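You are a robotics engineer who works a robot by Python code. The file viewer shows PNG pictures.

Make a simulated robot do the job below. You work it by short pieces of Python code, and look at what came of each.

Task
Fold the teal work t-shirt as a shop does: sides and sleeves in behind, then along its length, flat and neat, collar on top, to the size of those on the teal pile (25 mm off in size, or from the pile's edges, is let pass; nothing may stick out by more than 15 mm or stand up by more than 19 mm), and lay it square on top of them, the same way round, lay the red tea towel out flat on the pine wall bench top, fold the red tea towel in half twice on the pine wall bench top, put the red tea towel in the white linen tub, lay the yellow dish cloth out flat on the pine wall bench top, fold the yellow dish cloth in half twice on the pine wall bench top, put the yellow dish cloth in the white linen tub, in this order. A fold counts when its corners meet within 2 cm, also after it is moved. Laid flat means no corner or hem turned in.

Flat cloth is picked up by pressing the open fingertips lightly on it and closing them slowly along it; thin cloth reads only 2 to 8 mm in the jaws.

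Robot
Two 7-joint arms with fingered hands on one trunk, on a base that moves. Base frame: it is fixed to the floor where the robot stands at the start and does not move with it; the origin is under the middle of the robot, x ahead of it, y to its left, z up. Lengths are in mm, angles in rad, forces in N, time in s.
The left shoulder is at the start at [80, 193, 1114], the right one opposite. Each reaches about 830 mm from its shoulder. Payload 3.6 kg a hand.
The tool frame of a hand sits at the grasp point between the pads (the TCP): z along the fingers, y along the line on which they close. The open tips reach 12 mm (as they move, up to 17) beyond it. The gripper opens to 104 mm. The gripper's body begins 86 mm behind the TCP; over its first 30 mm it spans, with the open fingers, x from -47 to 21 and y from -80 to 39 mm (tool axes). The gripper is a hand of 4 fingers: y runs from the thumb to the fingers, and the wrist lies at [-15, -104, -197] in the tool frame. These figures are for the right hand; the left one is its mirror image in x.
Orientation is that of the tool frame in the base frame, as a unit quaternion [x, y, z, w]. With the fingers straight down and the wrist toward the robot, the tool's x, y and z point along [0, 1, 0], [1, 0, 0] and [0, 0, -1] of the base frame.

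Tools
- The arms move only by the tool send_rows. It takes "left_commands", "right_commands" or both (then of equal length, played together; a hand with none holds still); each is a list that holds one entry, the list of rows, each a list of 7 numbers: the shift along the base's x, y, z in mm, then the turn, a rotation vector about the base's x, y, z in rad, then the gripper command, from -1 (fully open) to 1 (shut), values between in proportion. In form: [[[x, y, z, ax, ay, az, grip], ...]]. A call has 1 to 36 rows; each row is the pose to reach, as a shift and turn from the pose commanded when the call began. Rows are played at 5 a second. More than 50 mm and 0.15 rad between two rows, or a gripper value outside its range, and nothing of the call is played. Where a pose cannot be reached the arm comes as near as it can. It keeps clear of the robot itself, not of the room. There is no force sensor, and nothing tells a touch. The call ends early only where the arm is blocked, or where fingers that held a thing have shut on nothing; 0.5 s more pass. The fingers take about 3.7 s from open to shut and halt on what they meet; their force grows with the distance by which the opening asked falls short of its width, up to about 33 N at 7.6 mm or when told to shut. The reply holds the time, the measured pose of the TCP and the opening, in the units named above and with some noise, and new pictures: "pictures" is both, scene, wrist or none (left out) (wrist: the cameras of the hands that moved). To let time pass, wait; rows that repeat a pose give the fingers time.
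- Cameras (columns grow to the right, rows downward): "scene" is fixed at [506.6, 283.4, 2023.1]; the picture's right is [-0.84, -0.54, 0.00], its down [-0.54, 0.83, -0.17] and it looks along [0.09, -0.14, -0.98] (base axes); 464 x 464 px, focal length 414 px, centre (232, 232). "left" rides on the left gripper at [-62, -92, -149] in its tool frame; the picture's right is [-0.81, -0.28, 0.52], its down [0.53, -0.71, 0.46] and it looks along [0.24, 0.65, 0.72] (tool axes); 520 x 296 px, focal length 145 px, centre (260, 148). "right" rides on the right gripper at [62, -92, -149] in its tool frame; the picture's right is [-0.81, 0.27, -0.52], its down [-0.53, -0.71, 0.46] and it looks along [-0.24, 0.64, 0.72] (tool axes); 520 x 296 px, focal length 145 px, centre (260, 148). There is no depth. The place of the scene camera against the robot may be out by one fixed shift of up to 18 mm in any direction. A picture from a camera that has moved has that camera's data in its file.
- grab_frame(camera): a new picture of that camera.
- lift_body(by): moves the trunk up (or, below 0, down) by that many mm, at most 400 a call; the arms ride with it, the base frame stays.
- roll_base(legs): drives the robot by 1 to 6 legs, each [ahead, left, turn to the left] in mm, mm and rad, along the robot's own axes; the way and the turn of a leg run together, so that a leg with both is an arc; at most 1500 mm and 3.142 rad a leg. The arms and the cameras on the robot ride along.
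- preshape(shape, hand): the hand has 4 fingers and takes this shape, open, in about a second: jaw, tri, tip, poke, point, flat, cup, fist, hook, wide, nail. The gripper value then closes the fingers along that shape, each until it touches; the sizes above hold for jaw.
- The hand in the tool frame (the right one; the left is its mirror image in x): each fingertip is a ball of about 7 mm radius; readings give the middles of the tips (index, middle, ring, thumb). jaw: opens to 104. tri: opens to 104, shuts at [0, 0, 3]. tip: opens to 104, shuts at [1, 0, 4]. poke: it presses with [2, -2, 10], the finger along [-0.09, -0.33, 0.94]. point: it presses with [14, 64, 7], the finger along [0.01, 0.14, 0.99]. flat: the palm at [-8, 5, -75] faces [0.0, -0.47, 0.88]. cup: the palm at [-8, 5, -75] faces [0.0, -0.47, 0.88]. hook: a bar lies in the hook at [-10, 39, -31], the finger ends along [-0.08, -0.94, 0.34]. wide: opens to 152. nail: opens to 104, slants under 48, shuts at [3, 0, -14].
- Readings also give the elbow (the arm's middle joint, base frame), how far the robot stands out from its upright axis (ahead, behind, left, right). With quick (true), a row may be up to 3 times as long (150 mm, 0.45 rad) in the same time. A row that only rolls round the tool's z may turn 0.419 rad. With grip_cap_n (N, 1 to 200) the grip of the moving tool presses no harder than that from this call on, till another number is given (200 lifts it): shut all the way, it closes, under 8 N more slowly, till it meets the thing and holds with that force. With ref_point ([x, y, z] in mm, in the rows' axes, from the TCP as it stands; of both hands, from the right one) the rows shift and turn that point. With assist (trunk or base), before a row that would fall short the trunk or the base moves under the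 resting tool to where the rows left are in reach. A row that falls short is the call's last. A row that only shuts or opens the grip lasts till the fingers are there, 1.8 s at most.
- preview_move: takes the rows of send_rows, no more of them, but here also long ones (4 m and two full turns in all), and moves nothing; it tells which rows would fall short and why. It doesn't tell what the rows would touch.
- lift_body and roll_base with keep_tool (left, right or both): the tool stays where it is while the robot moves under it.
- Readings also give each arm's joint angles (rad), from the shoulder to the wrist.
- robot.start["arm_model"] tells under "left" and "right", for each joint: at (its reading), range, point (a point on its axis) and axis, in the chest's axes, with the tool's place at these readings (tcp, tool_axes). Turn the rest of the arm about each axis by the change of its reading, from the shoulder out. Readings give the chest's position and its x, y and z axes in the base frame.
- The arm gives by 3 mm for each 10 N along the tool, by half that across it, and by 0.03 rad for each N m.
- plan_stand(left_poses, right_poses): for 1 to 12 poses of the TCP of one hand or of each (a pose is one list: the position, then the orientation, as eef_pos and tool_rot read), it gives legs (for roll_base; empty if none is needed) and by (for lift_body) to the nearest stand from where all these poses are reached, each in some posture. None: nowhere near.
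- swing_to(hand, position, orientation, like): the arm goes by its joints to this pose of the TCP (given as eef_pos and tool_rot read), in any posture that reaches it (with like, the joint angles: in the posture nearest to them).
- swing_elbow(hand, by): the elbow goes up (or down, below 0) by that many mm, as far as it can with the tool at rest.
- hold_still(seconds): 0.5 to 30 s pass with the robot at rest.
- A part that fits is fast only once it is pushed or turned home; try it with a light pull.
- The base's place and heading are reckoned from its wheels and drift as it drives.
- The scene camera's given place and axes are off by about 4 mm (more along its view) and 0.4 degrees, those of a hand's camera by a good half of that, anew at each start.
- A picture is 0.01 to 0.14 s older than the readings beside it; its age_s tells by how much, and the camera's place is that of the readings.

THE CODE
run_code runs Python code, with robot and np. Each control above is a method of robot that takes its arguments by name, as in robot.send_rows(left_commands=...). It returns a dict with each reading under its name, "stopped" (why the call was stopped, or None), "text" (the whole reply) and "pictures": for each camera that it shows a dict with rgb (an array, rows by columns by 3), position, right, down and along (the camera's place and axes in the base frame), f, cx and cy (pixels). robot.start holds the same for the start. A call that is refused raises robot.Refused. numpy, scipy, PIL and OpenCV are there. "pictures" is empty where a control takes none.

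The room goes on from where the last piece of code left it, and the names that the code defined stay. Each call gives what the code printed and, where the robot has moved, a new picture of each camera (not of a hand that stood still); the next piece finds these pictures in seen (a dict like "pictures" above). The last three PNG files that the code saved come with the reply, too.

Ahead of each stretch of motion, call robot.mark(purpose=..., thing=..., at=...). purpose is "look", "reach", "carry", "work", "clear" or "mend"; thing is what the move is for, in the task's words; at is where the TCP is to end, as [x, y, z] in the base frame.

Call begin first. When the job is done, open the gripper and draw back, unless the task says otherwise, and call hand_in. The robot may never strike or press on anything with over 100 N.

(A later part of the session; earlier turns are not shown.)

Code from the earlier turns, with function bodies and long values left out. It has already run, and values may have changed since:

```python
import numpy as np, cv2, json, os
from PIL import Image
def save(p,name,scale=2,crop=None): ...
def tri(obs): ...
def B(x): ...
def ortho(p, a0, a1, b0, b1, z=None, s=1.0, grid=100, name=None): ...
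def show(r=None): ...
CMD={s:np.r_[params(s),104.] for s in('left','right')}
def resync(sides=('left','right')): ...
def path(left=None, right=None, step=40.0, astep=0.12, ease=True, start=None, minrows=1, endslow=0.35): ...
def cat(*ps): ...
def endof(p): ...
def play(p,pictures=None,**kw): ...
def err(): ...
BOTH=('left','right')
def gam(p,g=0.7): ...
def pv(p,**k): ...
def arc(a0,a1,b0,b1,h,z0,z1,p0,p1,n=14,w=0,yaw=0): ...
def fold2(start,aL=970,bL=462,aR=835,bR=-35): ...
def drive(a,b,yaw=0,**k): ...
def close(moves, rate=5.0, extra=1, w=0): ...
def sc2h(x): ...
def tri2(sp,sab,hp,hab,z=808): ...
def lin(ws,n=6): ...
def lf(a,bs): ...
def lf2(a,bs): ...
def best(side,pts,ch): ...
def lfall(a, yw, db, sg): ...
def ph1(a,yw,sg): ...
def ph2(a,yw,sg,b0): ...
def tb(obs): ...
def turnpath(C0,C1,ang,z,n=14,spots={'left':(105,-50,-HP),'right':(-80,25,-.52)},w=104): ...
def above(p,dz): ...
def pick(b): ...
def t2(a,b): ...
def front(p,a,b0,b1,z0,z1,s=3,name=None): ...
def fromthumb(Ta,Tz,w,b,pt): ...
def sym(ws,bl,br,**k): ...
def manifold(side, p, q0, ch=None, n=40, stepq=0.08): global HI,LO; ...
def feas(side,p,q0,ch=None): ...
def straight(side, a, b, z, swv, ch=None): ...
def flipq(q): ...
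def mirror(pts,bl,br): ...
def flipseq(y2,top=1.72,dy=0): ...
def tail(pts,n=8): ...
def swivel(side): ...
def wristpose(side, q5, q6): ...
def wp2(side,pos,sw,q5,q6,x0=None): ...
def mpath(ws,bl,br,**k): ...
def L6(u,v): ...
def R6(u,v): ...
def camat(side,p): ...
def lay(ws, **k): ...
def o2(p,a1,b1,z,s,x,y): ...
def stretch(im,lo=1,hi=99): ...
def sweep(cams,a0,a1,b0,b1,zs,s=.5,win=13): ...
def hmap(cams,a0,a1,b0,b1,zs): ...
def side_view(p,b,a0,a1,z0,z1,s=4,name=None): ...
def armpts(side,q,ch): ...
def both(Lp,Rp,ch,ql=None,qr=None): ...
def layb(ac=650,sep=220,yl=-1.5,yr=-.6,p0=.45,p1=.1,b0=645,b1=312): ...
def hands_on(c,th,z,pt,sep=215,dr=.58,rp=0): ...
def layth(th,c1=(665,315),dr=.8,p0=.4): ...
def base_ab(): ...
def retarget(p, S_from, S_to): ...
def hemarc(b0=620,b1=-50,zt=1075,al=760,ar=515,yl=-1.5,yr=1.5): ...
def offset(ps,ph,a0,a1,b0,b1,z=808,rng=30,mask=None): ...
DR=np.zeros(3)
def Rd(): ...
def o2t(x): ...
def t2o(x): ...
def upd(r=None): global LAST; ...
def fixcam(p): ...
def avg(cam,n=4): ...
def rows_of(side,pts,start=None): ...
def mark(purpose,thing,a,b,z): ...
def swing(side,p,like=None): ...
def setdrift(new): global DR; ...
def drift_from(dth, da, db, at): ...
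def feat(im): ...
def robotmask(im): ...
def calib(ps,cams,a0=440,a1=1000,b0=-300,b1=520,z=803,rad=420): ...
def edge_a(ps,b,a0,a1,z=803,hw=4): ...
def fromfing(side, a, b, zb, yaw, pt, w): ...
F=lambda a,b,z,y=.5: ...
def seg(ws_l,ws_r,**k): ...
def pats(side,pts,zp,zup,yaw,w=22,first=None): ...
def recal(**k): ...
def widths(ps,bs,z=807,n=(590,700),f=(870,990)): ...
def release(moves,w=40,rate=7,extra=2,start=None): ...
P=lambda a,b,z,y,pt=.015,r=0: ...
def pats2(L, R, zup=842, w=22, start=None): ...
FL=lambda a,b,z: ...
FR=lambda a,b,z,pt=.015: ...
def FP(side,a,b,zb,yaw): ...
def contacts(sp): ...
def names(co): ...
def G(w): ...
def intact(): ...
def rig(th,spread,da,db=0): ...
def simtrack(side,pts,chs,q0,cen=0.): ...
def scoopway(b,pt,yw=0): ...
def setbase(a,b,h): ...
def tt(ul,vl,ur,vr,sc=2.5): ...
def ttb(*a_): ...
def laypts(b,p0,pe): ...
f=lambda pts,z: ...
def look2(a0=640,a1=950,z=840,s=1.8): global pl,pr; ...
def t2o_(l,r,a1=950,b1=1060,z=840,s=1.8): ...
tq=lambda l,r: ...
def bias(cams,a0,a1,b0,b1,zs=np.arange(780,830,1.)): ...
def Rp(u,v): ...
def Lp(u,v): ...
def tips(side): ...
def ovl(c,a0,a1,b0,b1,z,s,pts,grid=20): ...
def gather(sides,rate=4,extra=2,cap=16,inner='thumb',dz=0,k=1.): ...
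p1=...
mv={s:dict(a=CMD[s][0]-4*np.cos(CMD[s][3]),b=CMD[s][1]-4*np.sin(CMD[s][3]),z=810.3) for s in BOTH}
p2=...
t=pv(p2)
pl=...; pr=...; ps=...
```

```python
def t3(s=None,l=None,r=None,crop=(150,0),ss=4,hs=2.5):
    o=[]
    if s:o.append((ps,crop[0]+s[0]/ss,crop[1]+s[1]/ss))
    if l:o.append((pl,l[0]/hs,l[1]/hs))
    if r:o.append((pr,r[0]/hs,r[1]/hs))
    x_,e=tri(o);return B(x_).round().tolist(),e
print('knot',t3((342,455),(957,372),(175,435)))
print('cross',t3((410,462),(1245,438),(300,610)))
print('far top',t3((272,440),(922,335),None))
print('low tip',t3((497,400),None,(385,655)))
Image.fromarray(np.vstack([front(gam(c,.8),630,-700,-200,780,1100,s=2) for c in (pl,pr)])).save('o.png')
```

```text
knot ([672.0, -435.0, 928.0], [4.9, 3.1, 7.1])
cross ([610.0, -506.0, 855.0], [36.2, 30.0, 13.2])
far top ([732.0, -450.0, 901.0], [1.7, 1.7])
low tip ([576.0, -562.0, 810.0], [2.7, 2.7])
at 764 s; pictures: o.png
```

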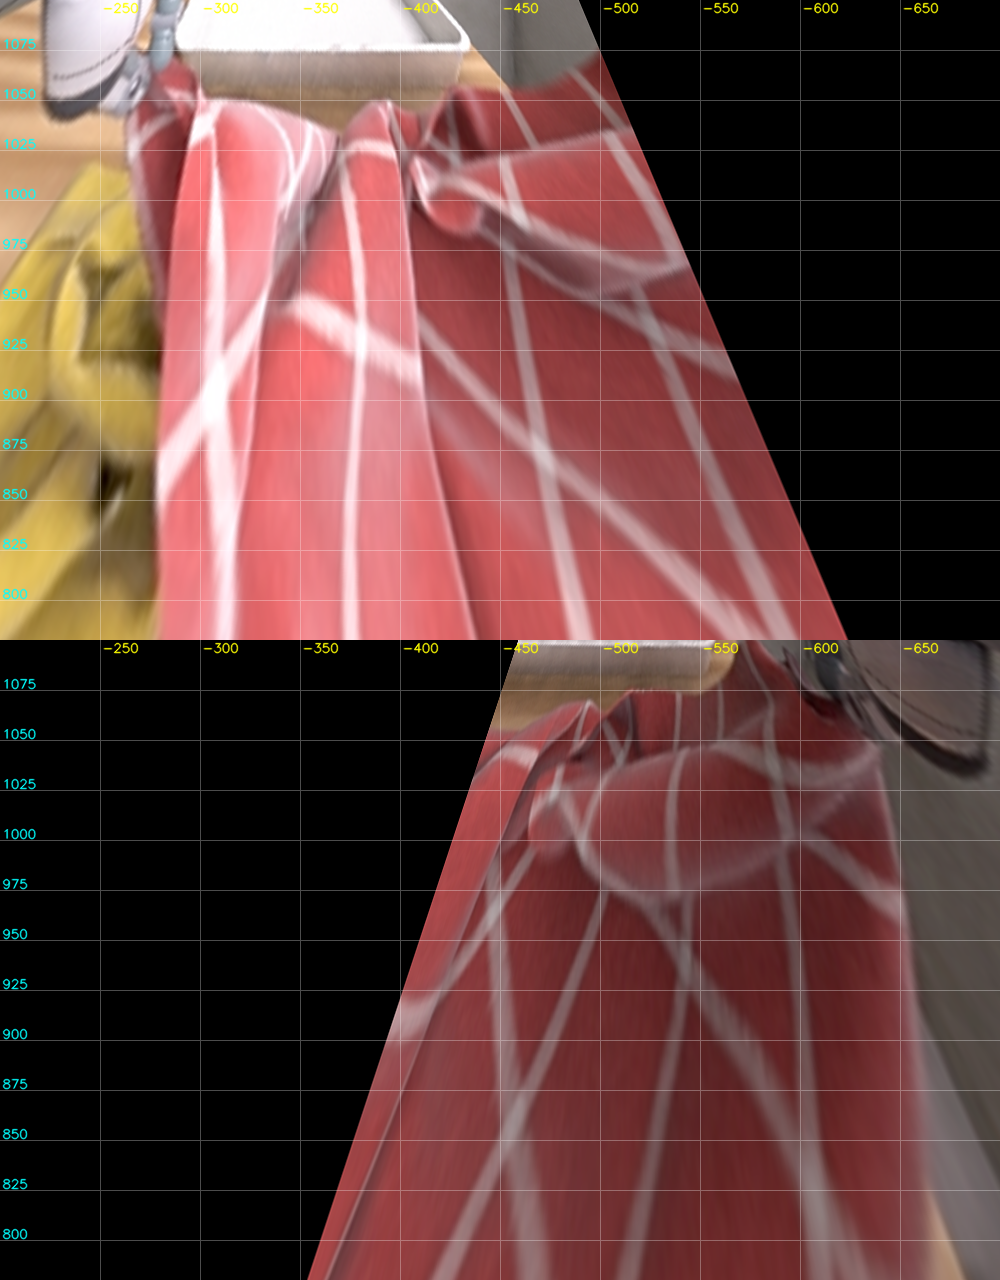

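```python
mark('carry','red tea towel',640,-130,1230)
upd(robot.lift_body(by=150));resync();show()
p2=path(left=[(640,-130,1240,0,.25,0,0)],right=[(640,-590,1240,-.2,.25,0,0)],step=28)
t=pv(p2);print(t)
if 'every row' in t and intact():
    play(p2);show();err()
    ps=avg('scene',4);pl=avg('left',4);pr=avg('right',4)
    save(gam(pl,.8),'l.png',2.5); save(gam(pr,.8),'r.png',2.5);save(ps,'s.png',4,(150,0,350,260))
```

```text
left abz [ 641.1 -269.4 1207.7] w 4.9 y [0.99, 0.05, 0.15] z [0.15, 0.01, -0.99] q [1.58, 0.41, -1.16, 1.99, 0.77, -1.85, 1.31] elb [ 471.5    5.4 1281. ]
right abz [ 642.6 -630.3 1207. ] w 1.8 y [0.93, -0.34, 0.15] z [0.14, -0.05, -0.99] q [1.19, 1.18, -0.66, 2.06, 0.88, -1.61, 0.96] elb [ 311.3 -763.9 1261. ]
base ab [ 175.1 -292.3] head 0.008 chest [ 159.8 -290.1 1311.3] travel [-531.0, 5.0] t 766.2 stopped None
7 rows: every row is in reach
left abz [ 639.  -130.6 1241.6] w 4.9 y [0.97, 0.01, 0.25] z [0.25, -0.0, -0.97] q [1.57, 0.89, -1.04, 2.19, 0.89, -1.62, 1.1] elb [ 390.5  131.  1293. ]
right abz [ 638.3 -590.2 1242.6] w 1.8 y [0.95, -0.19, 0.25] z [0.25, -0.05, -0.97] q [1.23, 1.16, -0.63, 2.16, 0.89, -1.6, 0.92] elb [ 318.5 -760.8 1264. ]
base ab [ 175.  -292.4] head 0.008 chest [ 159.3 -290.2 1311.3] travel [-531.0, 5.0] t 768.2 stopped None
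left cmd [ 640. -130. 1240.] [0.0, 0.25, 0.0] err [-1.  -0.6  1.6] [0.005, -0.002, -0.002] w 4.9 tips [[-3.2, 6.2, 2.4], [9.3, -3.0, -59.1], [24.5, -4.2, -66.7], [4.6, -6.0, 1.2]]
right cmd [ 640. -590. 1240.] [-0.2, 0.25, 0.0] err [-1.7 -0.2  2.6] [-0.003, 0.005, -0.001] w 1.8 tips [[2.1, 4.3, 2.2], [-9.6, -3.8, -58.3], [-25.6, -4.4, -65.0], [-6.5, -2.8, 0.7]]
at 769 s; pictures: scene, right, left, l.png, r.png, s.png
```

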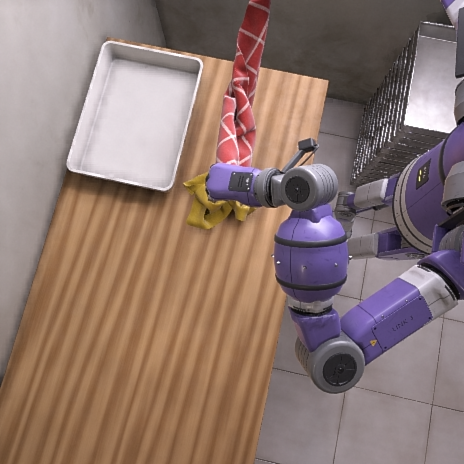

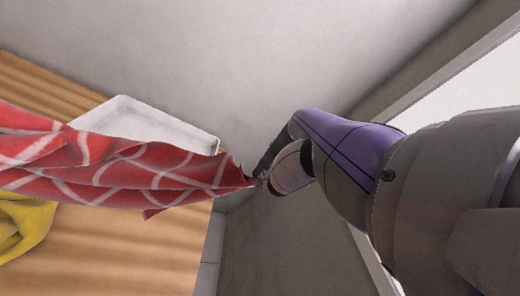

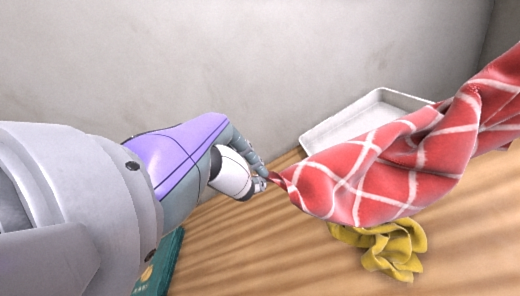

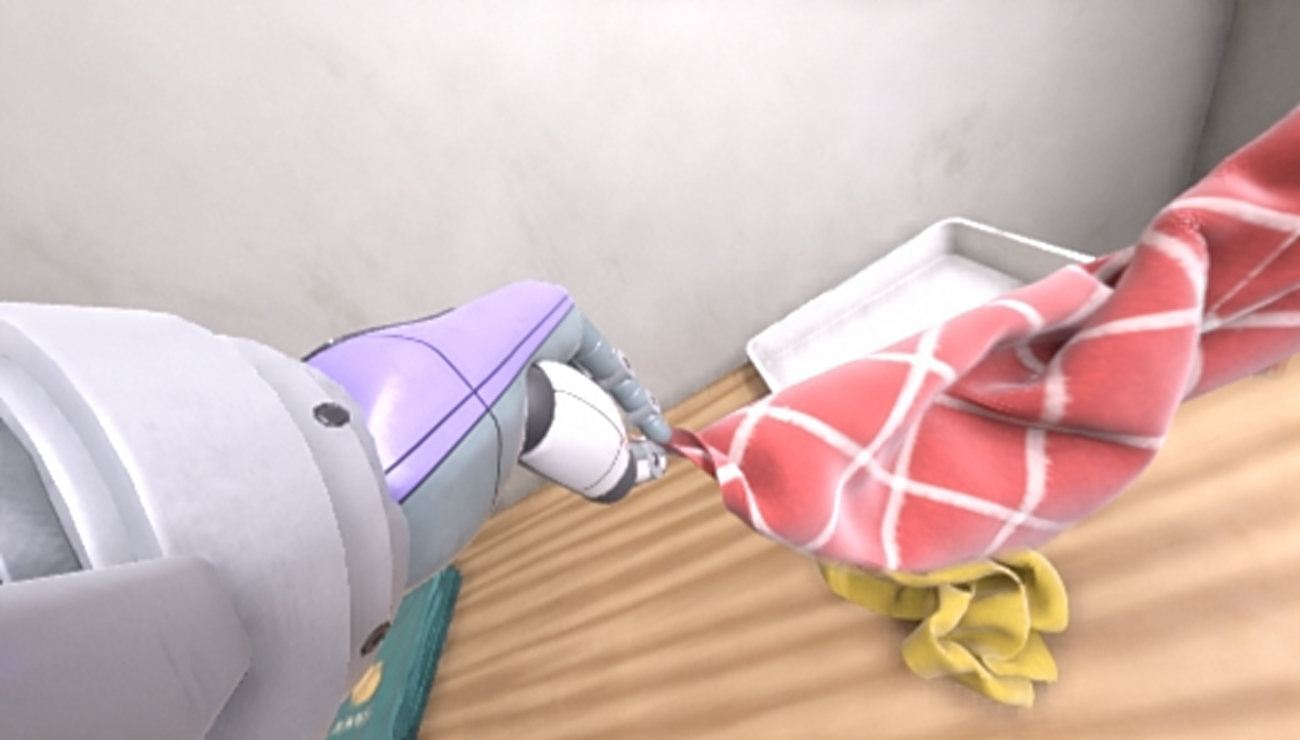

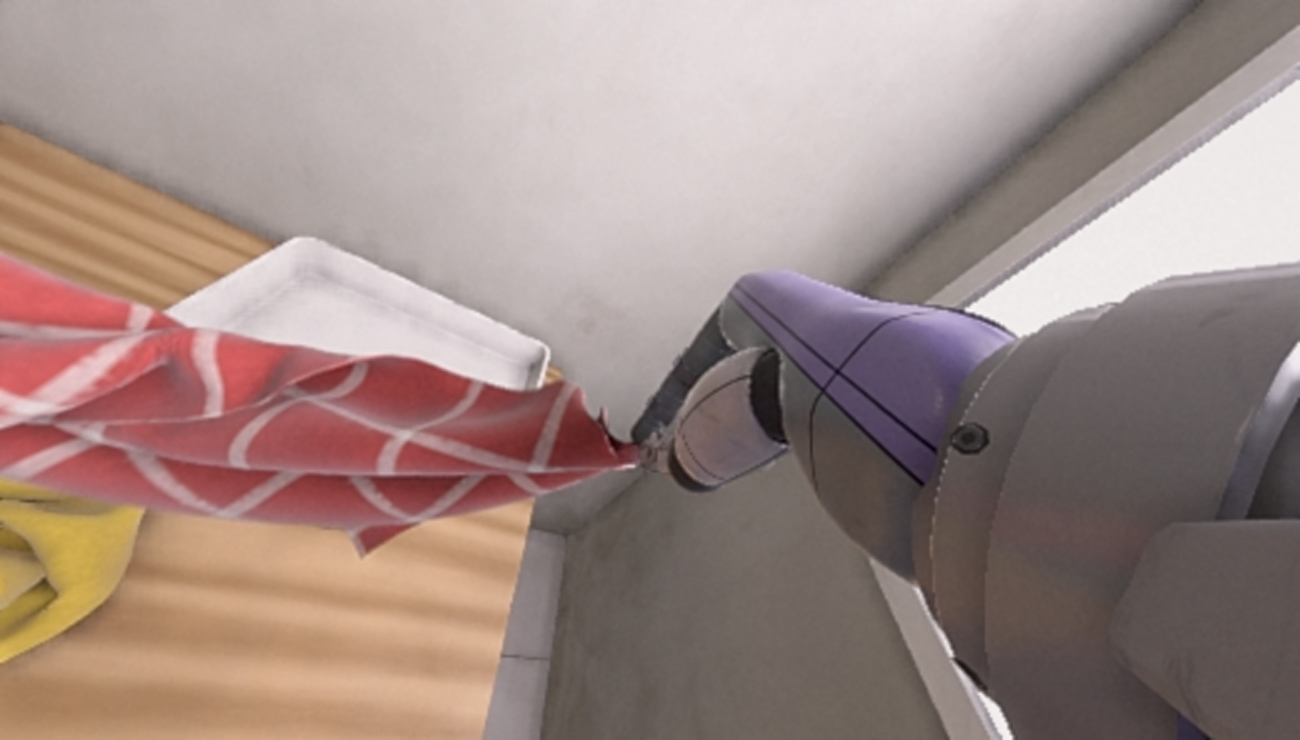

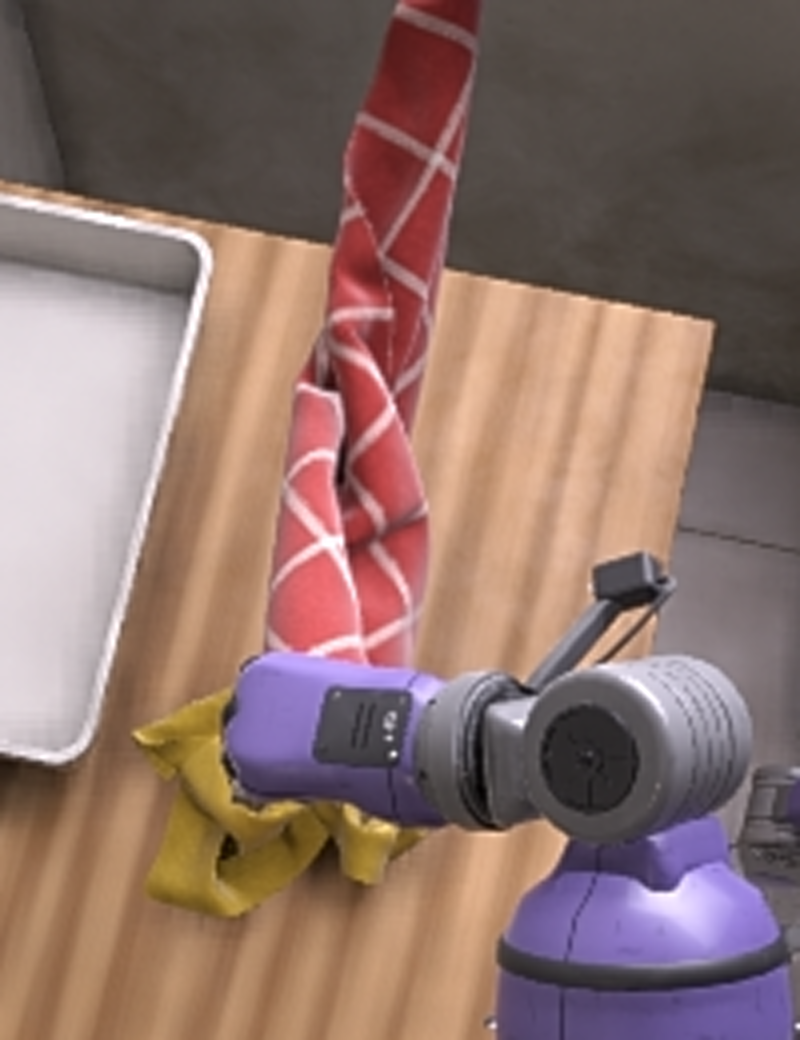

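```python
mark('carry','red tea towel',680,400,1240)
drive(200,230,0);show()
ps=avg('scene',4);pl=avg('left',4);pr=avg('right',4)
save(gam(pl,.8),'l.png',2.5); save(gam(pr,.8),'r.png',2.5);save(ps,'s.png',3,(60,140,360,464))
```

```text
left abz [ 662.6  406.4 1242. ] w 4.9 y [0.97, -0.01, 0.25] z [0.25, -0.0, -0.97] q [1.58, 0.89, -1.04, 2.19, 0.89, -1.62, 1.11] elb [ 418.2  669.6 1293. ]
right abz [ 656.5  -53.2 1243.3] w 1.8 y [0.95, -0.21, 0.25] z [0.25, -0.06, -0.97] q [1.23, 1.16, -0.63, 2.16, 0.89, -1.6, 0.92] elb [ 335.1 -221.1 1264. ]
base ab [194.8 253.8] head -0.002 chest [ 180.9  252.5 1311.3] travel [-531.0, 5.0] t 773.8 stopped None
at 774 s; pictures: scene, right, left, l.png, r.png, s.png
```

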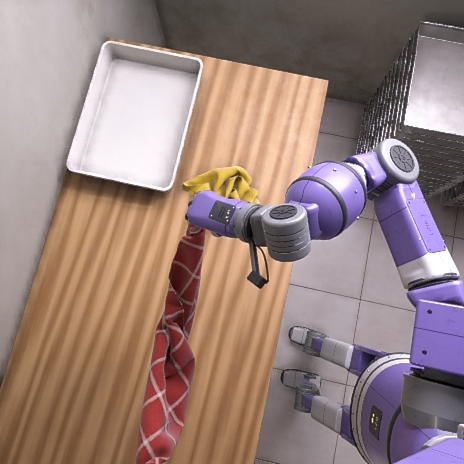

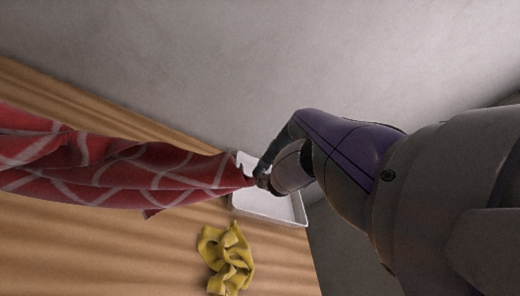

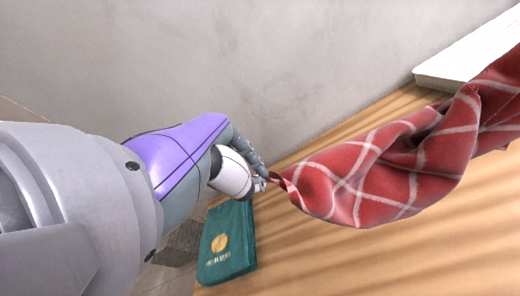

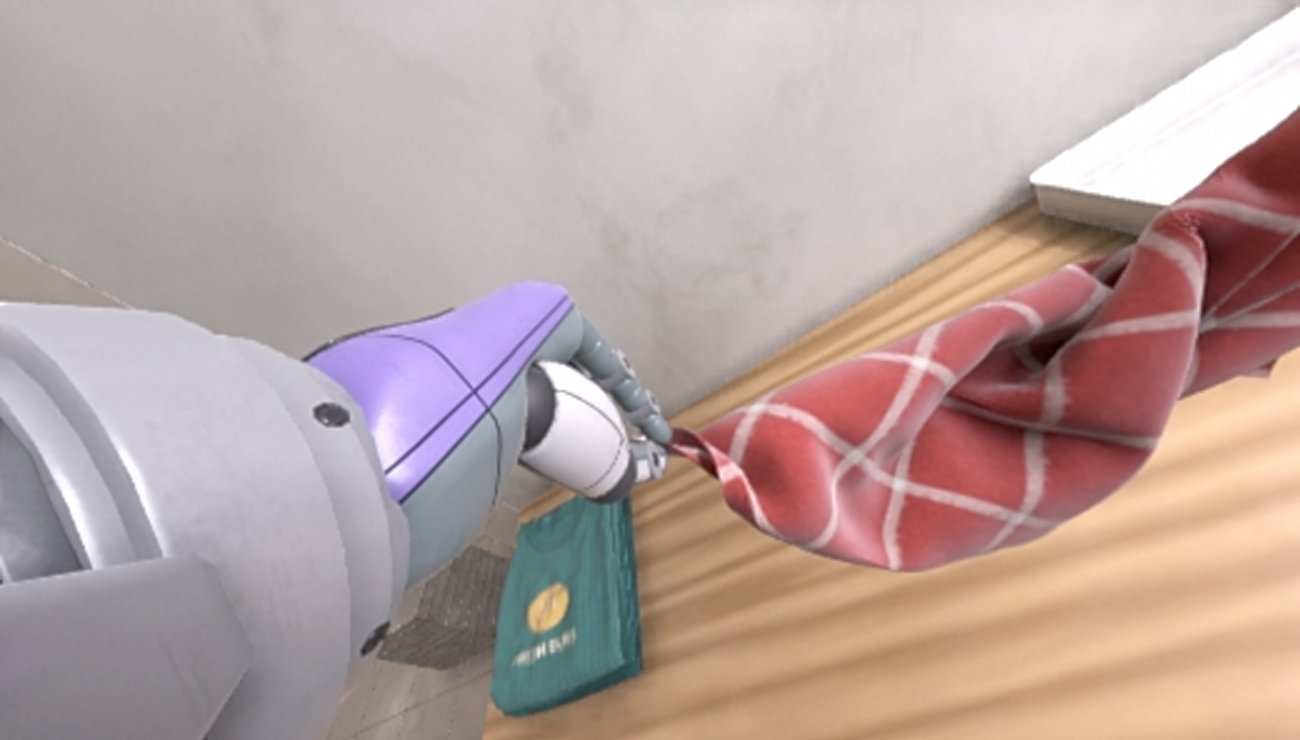

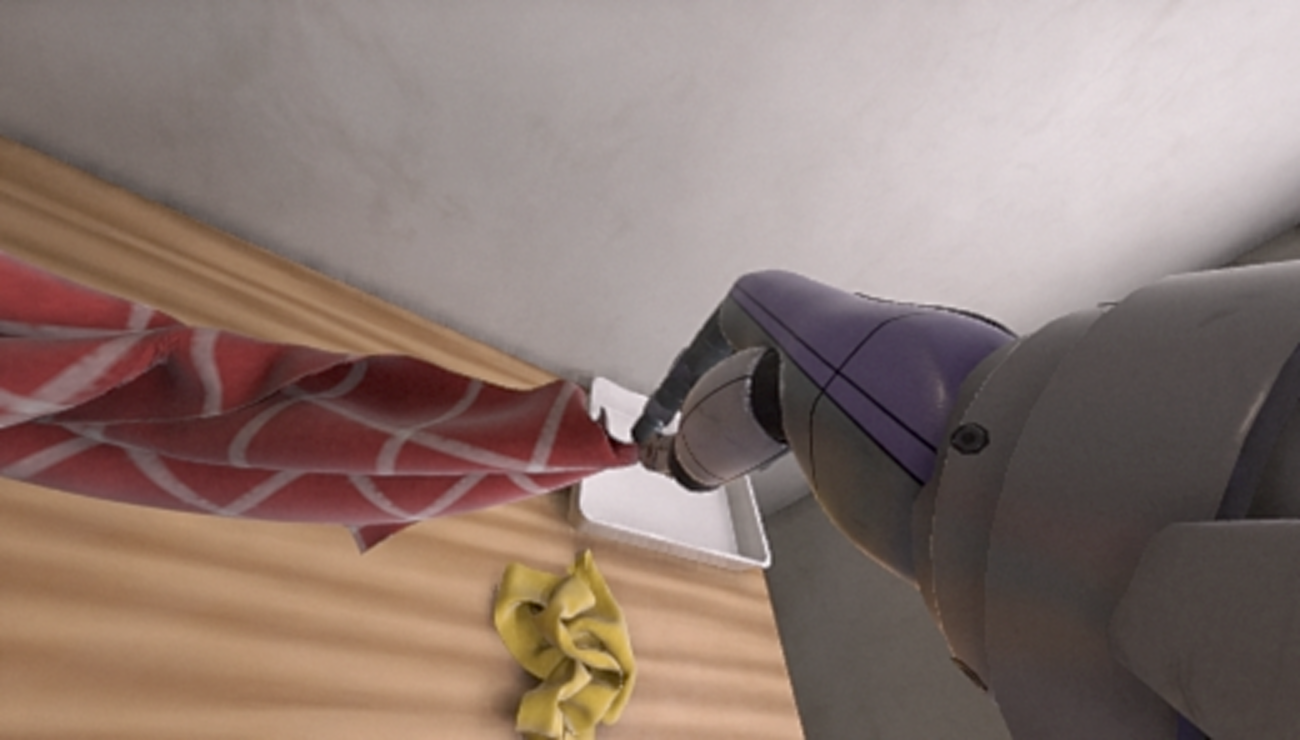

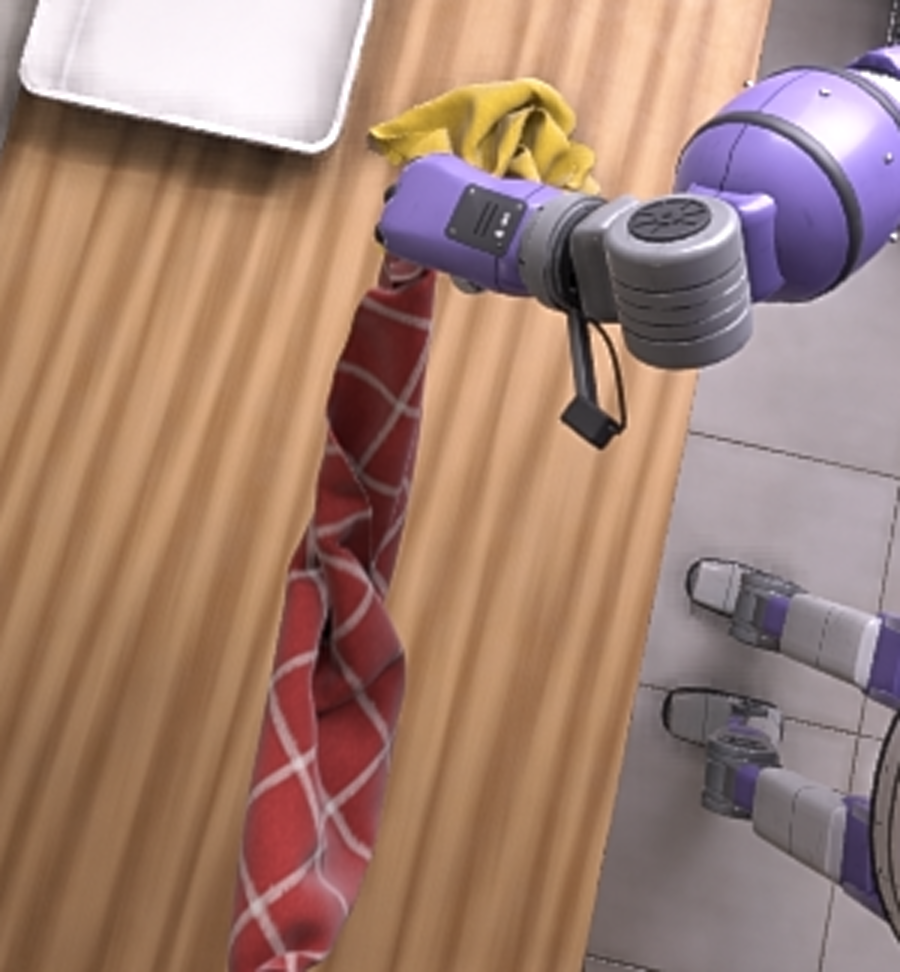

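```python
print('tip',t3(None,(1270,377),(362,554)))
p2=path(left=[(800,440,1130,0,.3,0,0),(830,450,1050,0,.3,0,0),(760,450,960,0,.15,0,0),(610,450,850,0,.02,0,0)],right=[(800,0,1130,-.2,.3,0,0),(830,15,1050,-.2,.3,0,0),(760,15,960,-.2,.15,0,0),(610,15,850,-.2,.02,0,0)],step=32)
print(pv(p2))
```

```text
tip ([677.0, 45.0, 962.0], [1.3, 1.3])
20 rows: every row is in reach
at 775 s; pictures: scene
```

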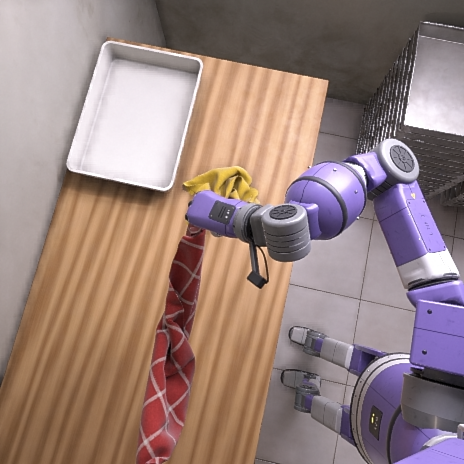

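```python
p2=path(left=[(820,440,1160,0,.35,0,0),(845,450,1095,0,.35,0,0),(760,455,1010,0,.2,0,0),(660,460,910,0,.08,0,0),(570,460,845,0,.02,0,0)],right=[(820,-15,1160,-.2,.35,0,0),(845,0,1095,-.2,.35,0,0),(760,10,1010,-.2,.2,0,0),(660,15,910,-.2,.08,0,0),(570,20,845,-.2,.02,0,0)],step=32)
t=pv(p2);print(t)
def look3(a0=430,a1=1000,b0=-150,b1=600,z=803,s=1.6):
    global ps,pl,pr
    ps=avg('scene',6);pl=avg('left',4);pr=avg('right',4)
    save(gam(pl,.8),'l.png',2.5); save(gam(pr,.8),'r.png',2.5);ortho(gam(ps,.8),a0,a1,b0,b1,z=z,s=s,grid=50,name='o.png')
if 'every row' in t and intact():
    mark('carry','red tea towel',570,460,845)
    play(p2);show();look3()
```

```text
22 rows: every row is in reach
left abz [569.7 458.7 845.5] w 4.9 y [1.0, -0.0, 0.02] z [0.02, 0.0, -1.0] q [0.72, 1.01, -1.33, 2.0, 0.14, -0.99, 1.37] elb [ 310.7  693.6 1153. ]
right abz [569.6  18.7 844.9] w 1.6 y [0.98, -0.2, 0.02] z [0.02, -0.01, -1.0] q [0.46, 0.96, -1.0, 2.0, 0.11, -1.13, 1.35] elb [ 277.5 -182.1 1123. ]
base ab [194.8 253.5] head -0.002 chest [ 181.4  250.9 1310.9] travel [-531.0, 5.0] t 779.8 stopped None
at 780 s; pictures: scene, right, left, l.png, r.png, o.png
```

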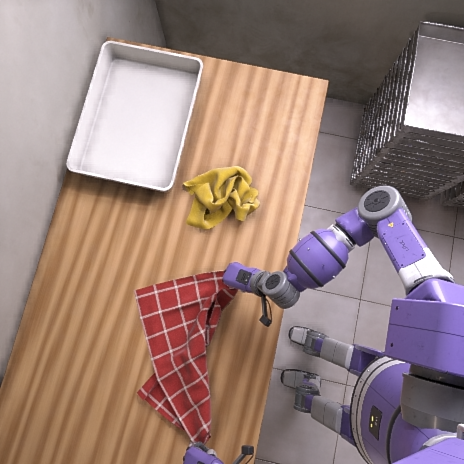

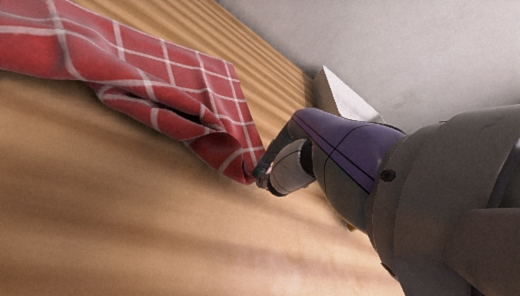

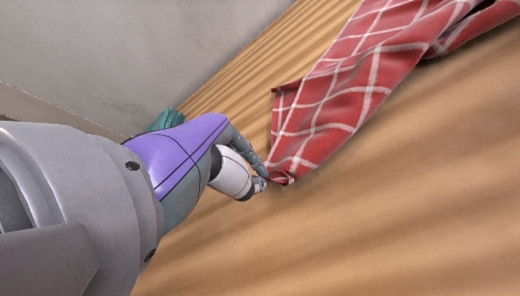

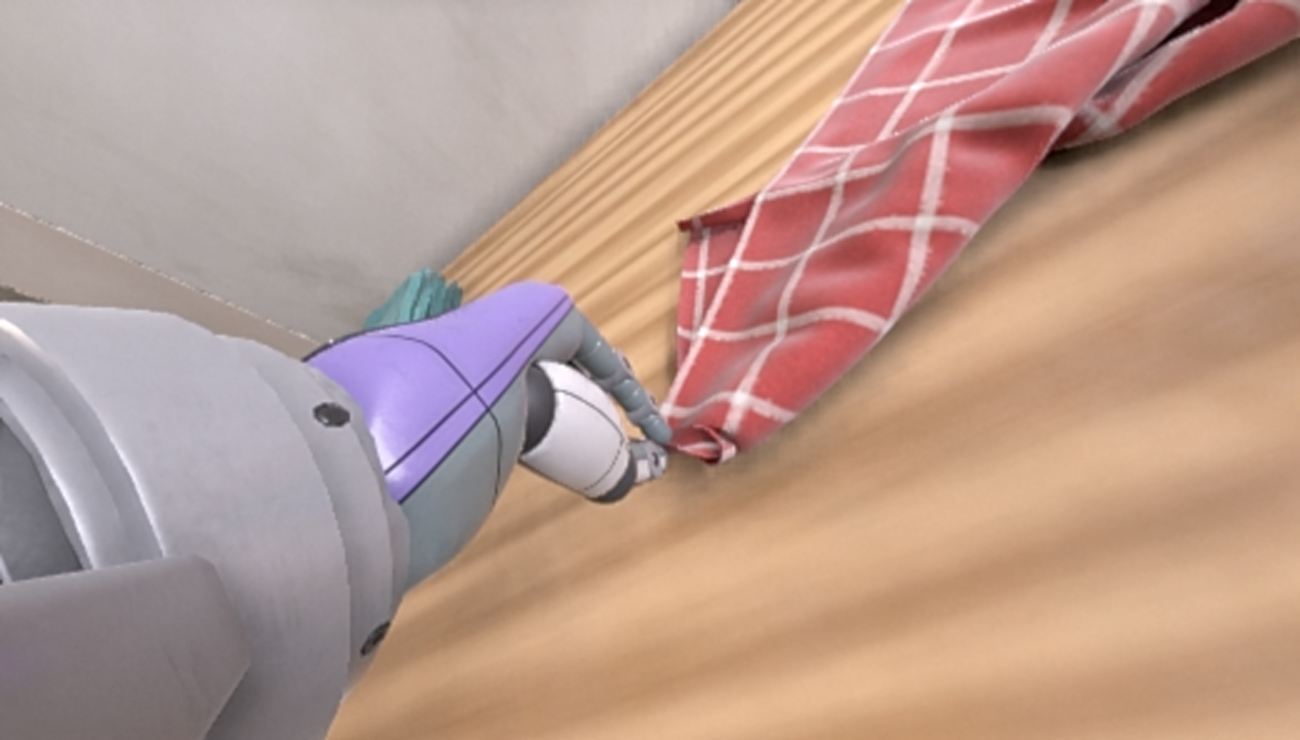

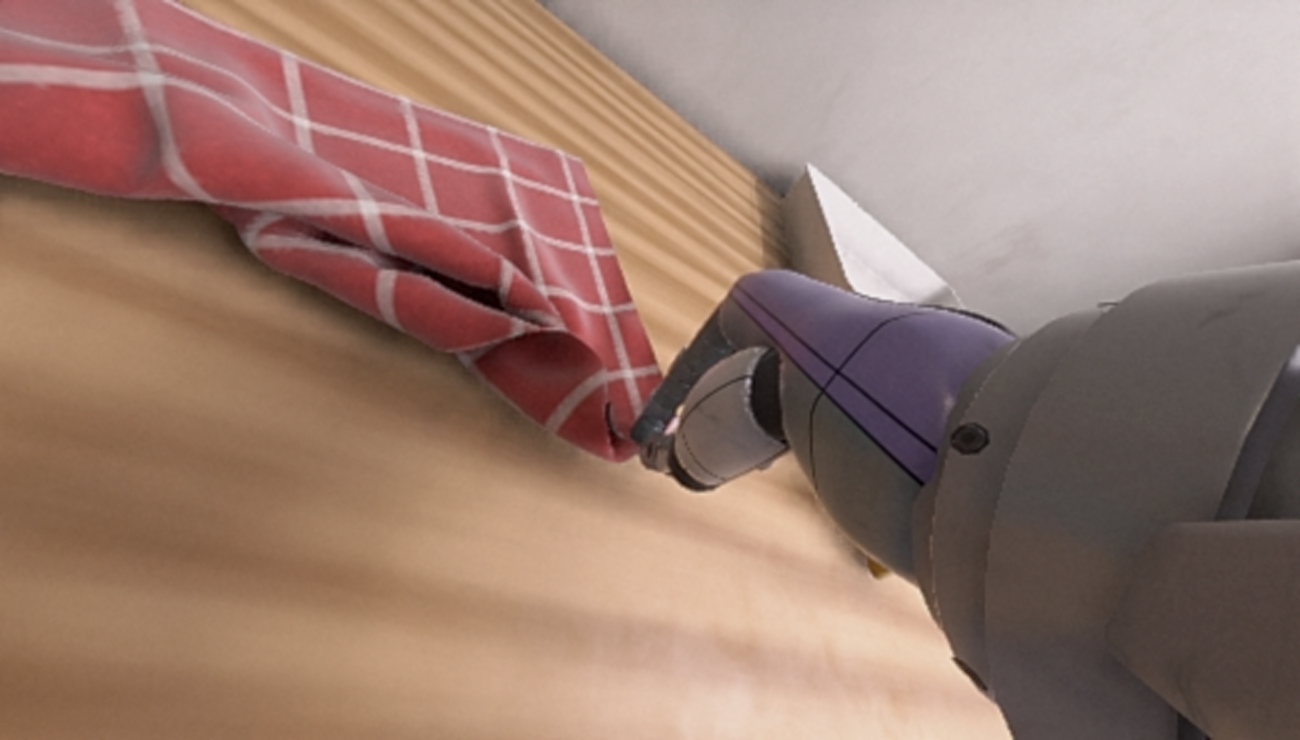

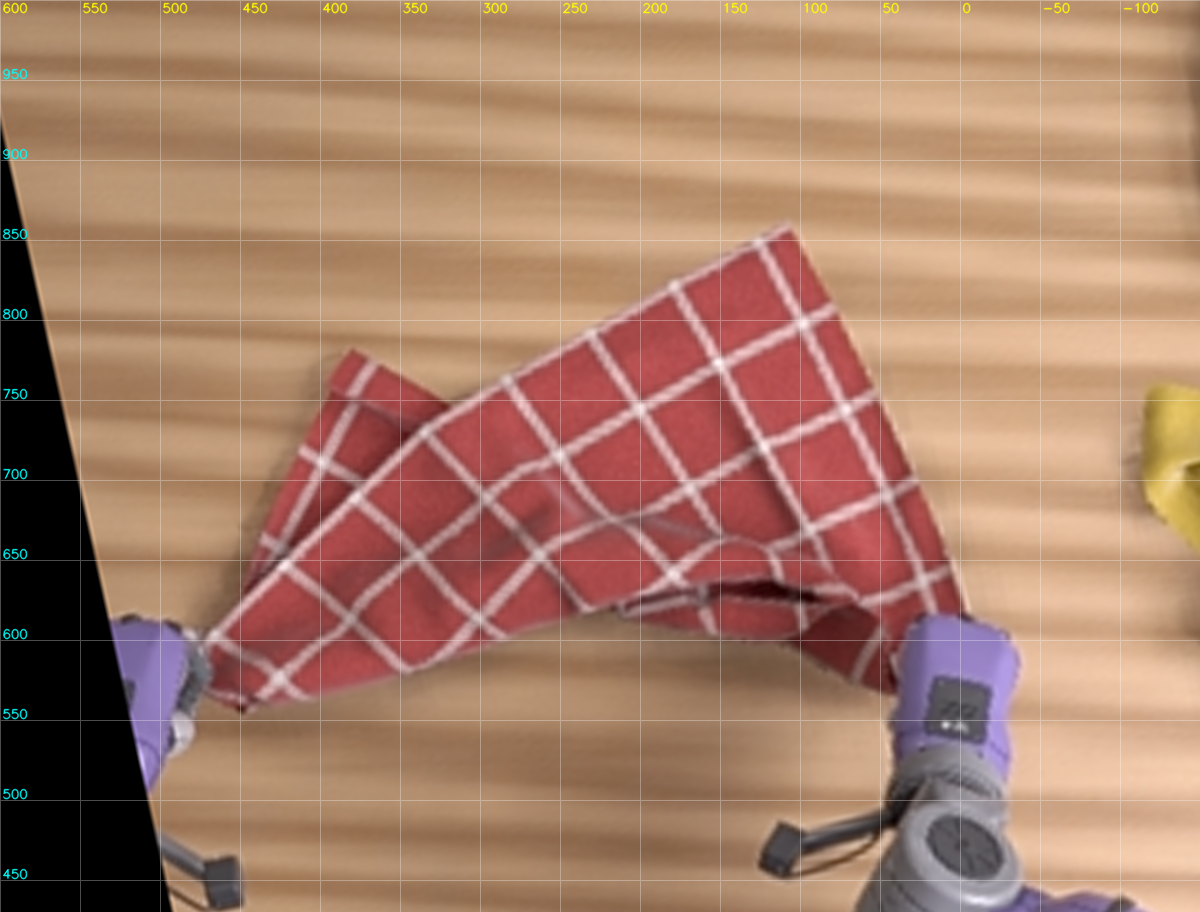

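```python
mark('reach','red tea towel',750,385,812)
p1=release({'left':dict(z=850)},w=34,rate=9,extra=0)
p2=path(left=[dict(z=885,a=590,b=462),(700,420,900,-.35,0,0,32),(752,386,870,-.52,-.015,0,32)],start={**CMD,**endof(p1)},step=35)
t=pv(cat(p1,p2));print(t)
if 'every row' in t and intact():
    play(cat(p1,p2));show()
    ps=avg('scene',6);pl=avg('left',5);pr=avg('right',5)
    d_=calib(ps,[pl],a0=600,a1=950,b0=50,b1=480,z=804,rad=350);print(d_,DR)
    Image.fromarray(np.hstack([ortho(gam(c,.8),620,900,80,480,z=803,s=2,grid=20) for c in(ps,pl)])).save('o.png');save(gam(pl,.8),'l.png',2.5)
```

```text
13 rows: every row is in reach
left abz [752.  383.6 870.3] w 32.2 y [0.87, -0.5, -0.01] z [-0.01, 0.01, -1.0] q [1.18, 0.58, -1.47, 1.19, 1.09, -0.61, 0.22] elb [ 441.4  589.4 1173. ]
right abz [570.1  18.4 845.1] w 1.6 y [0.98, -0.2, 0.02] z [0.02, -0.01, -1.0] q [0.46, 0.95, -1.0, 1.99, 0.11, -1.12, 1.34] elb [ 277.4 -182.1 1124. ]
base ab [194.8 253.5] head -0.002 chest [ 179.8  251.1 1312.1] travel [-531.0, 5.0] t 783.3 stopped None
drift [-0.  -8.6 -3. ] fit 0.897
[ -0.1 -26.1  19.1] [ -0.1 -12.4  15.2]
at 783 s; pictures: scene, left, o.png, l.png
```

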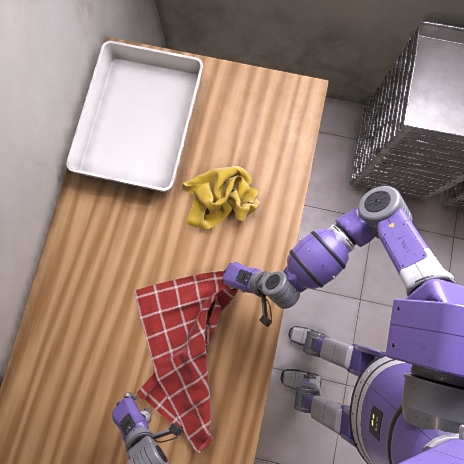

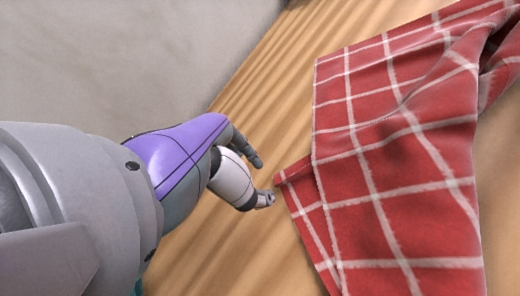

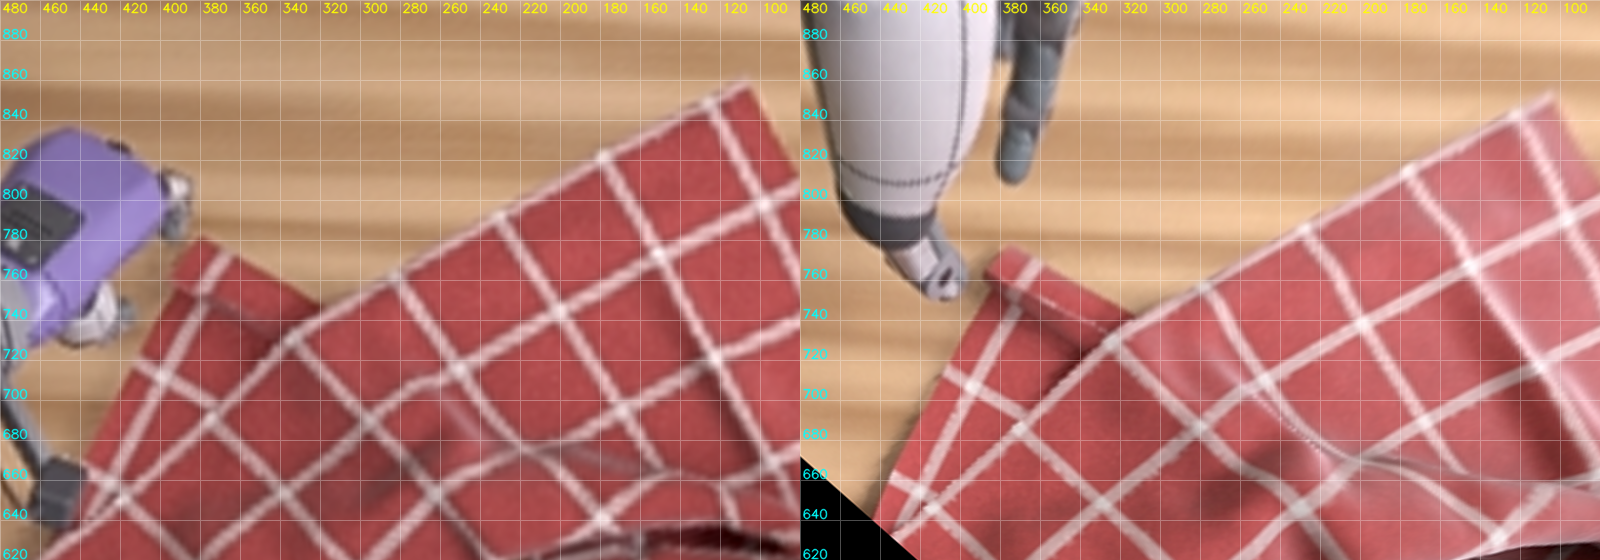

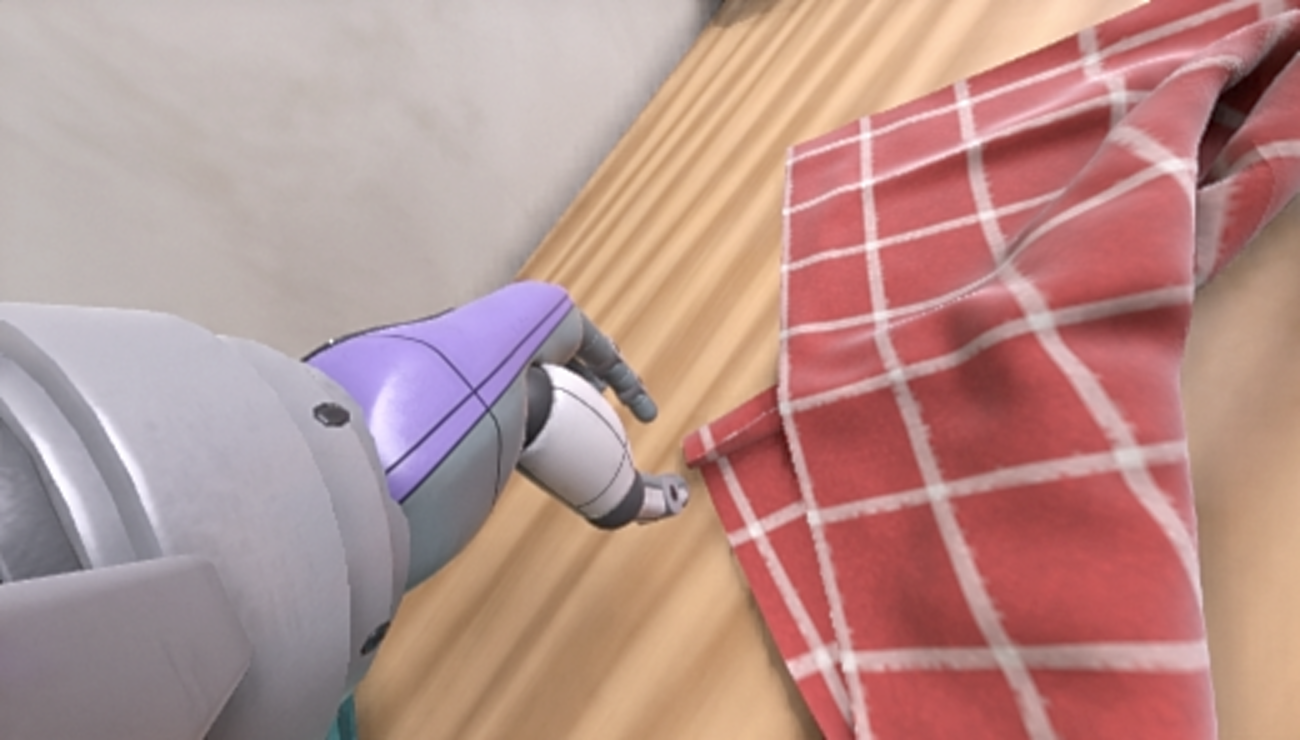

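```python
setdrift(d_);resync();show();print(CMD)
ps=avg('scene',10);pl=avg('left',10)
save(gam(pl,.7),'l.png',14,(262,145,335,225))
Image.fromarray(np.hstack([ovl(c,700,820,300,430,803,6,[],10) for c in(ps,pl)])).save('o.png')
```

```text
left abz [759.  386.4 870.3] w 32.2 y [0.87, -0.49, -0.01] z [-0.01, 0.01, -1.0] q [1.18, 0.58, -1.47, 1.19, 1.09, -0.61, 0.22] elb [ 445.6  587.9 1173. ]
right abz [582.   18.8 845.1] w 1.6 y [0.98, -0.18, 0.02] z [0.02, -0.01, -1.0] q [0.46, 0.95, -1.0, 1.99, 0.11, -1.12, 1.34] elb [ 292.1 -185.6 1124. ]
base ab [203.6 248.8] head 0.012 chest [ 188.6  246.2 1312.1] travel [-531.0, 5.0] t 783.3 stopped None
{'left': array([759. , 386.4, 870.3,  -0.5,  -0. ,  -0. ,  32. ]), 'right': array([582. ,  18.8, 845.1,  -0.2,   0. ,  -0. ,   0. ])}
at 783 s; pictures: l.png, o.png
```

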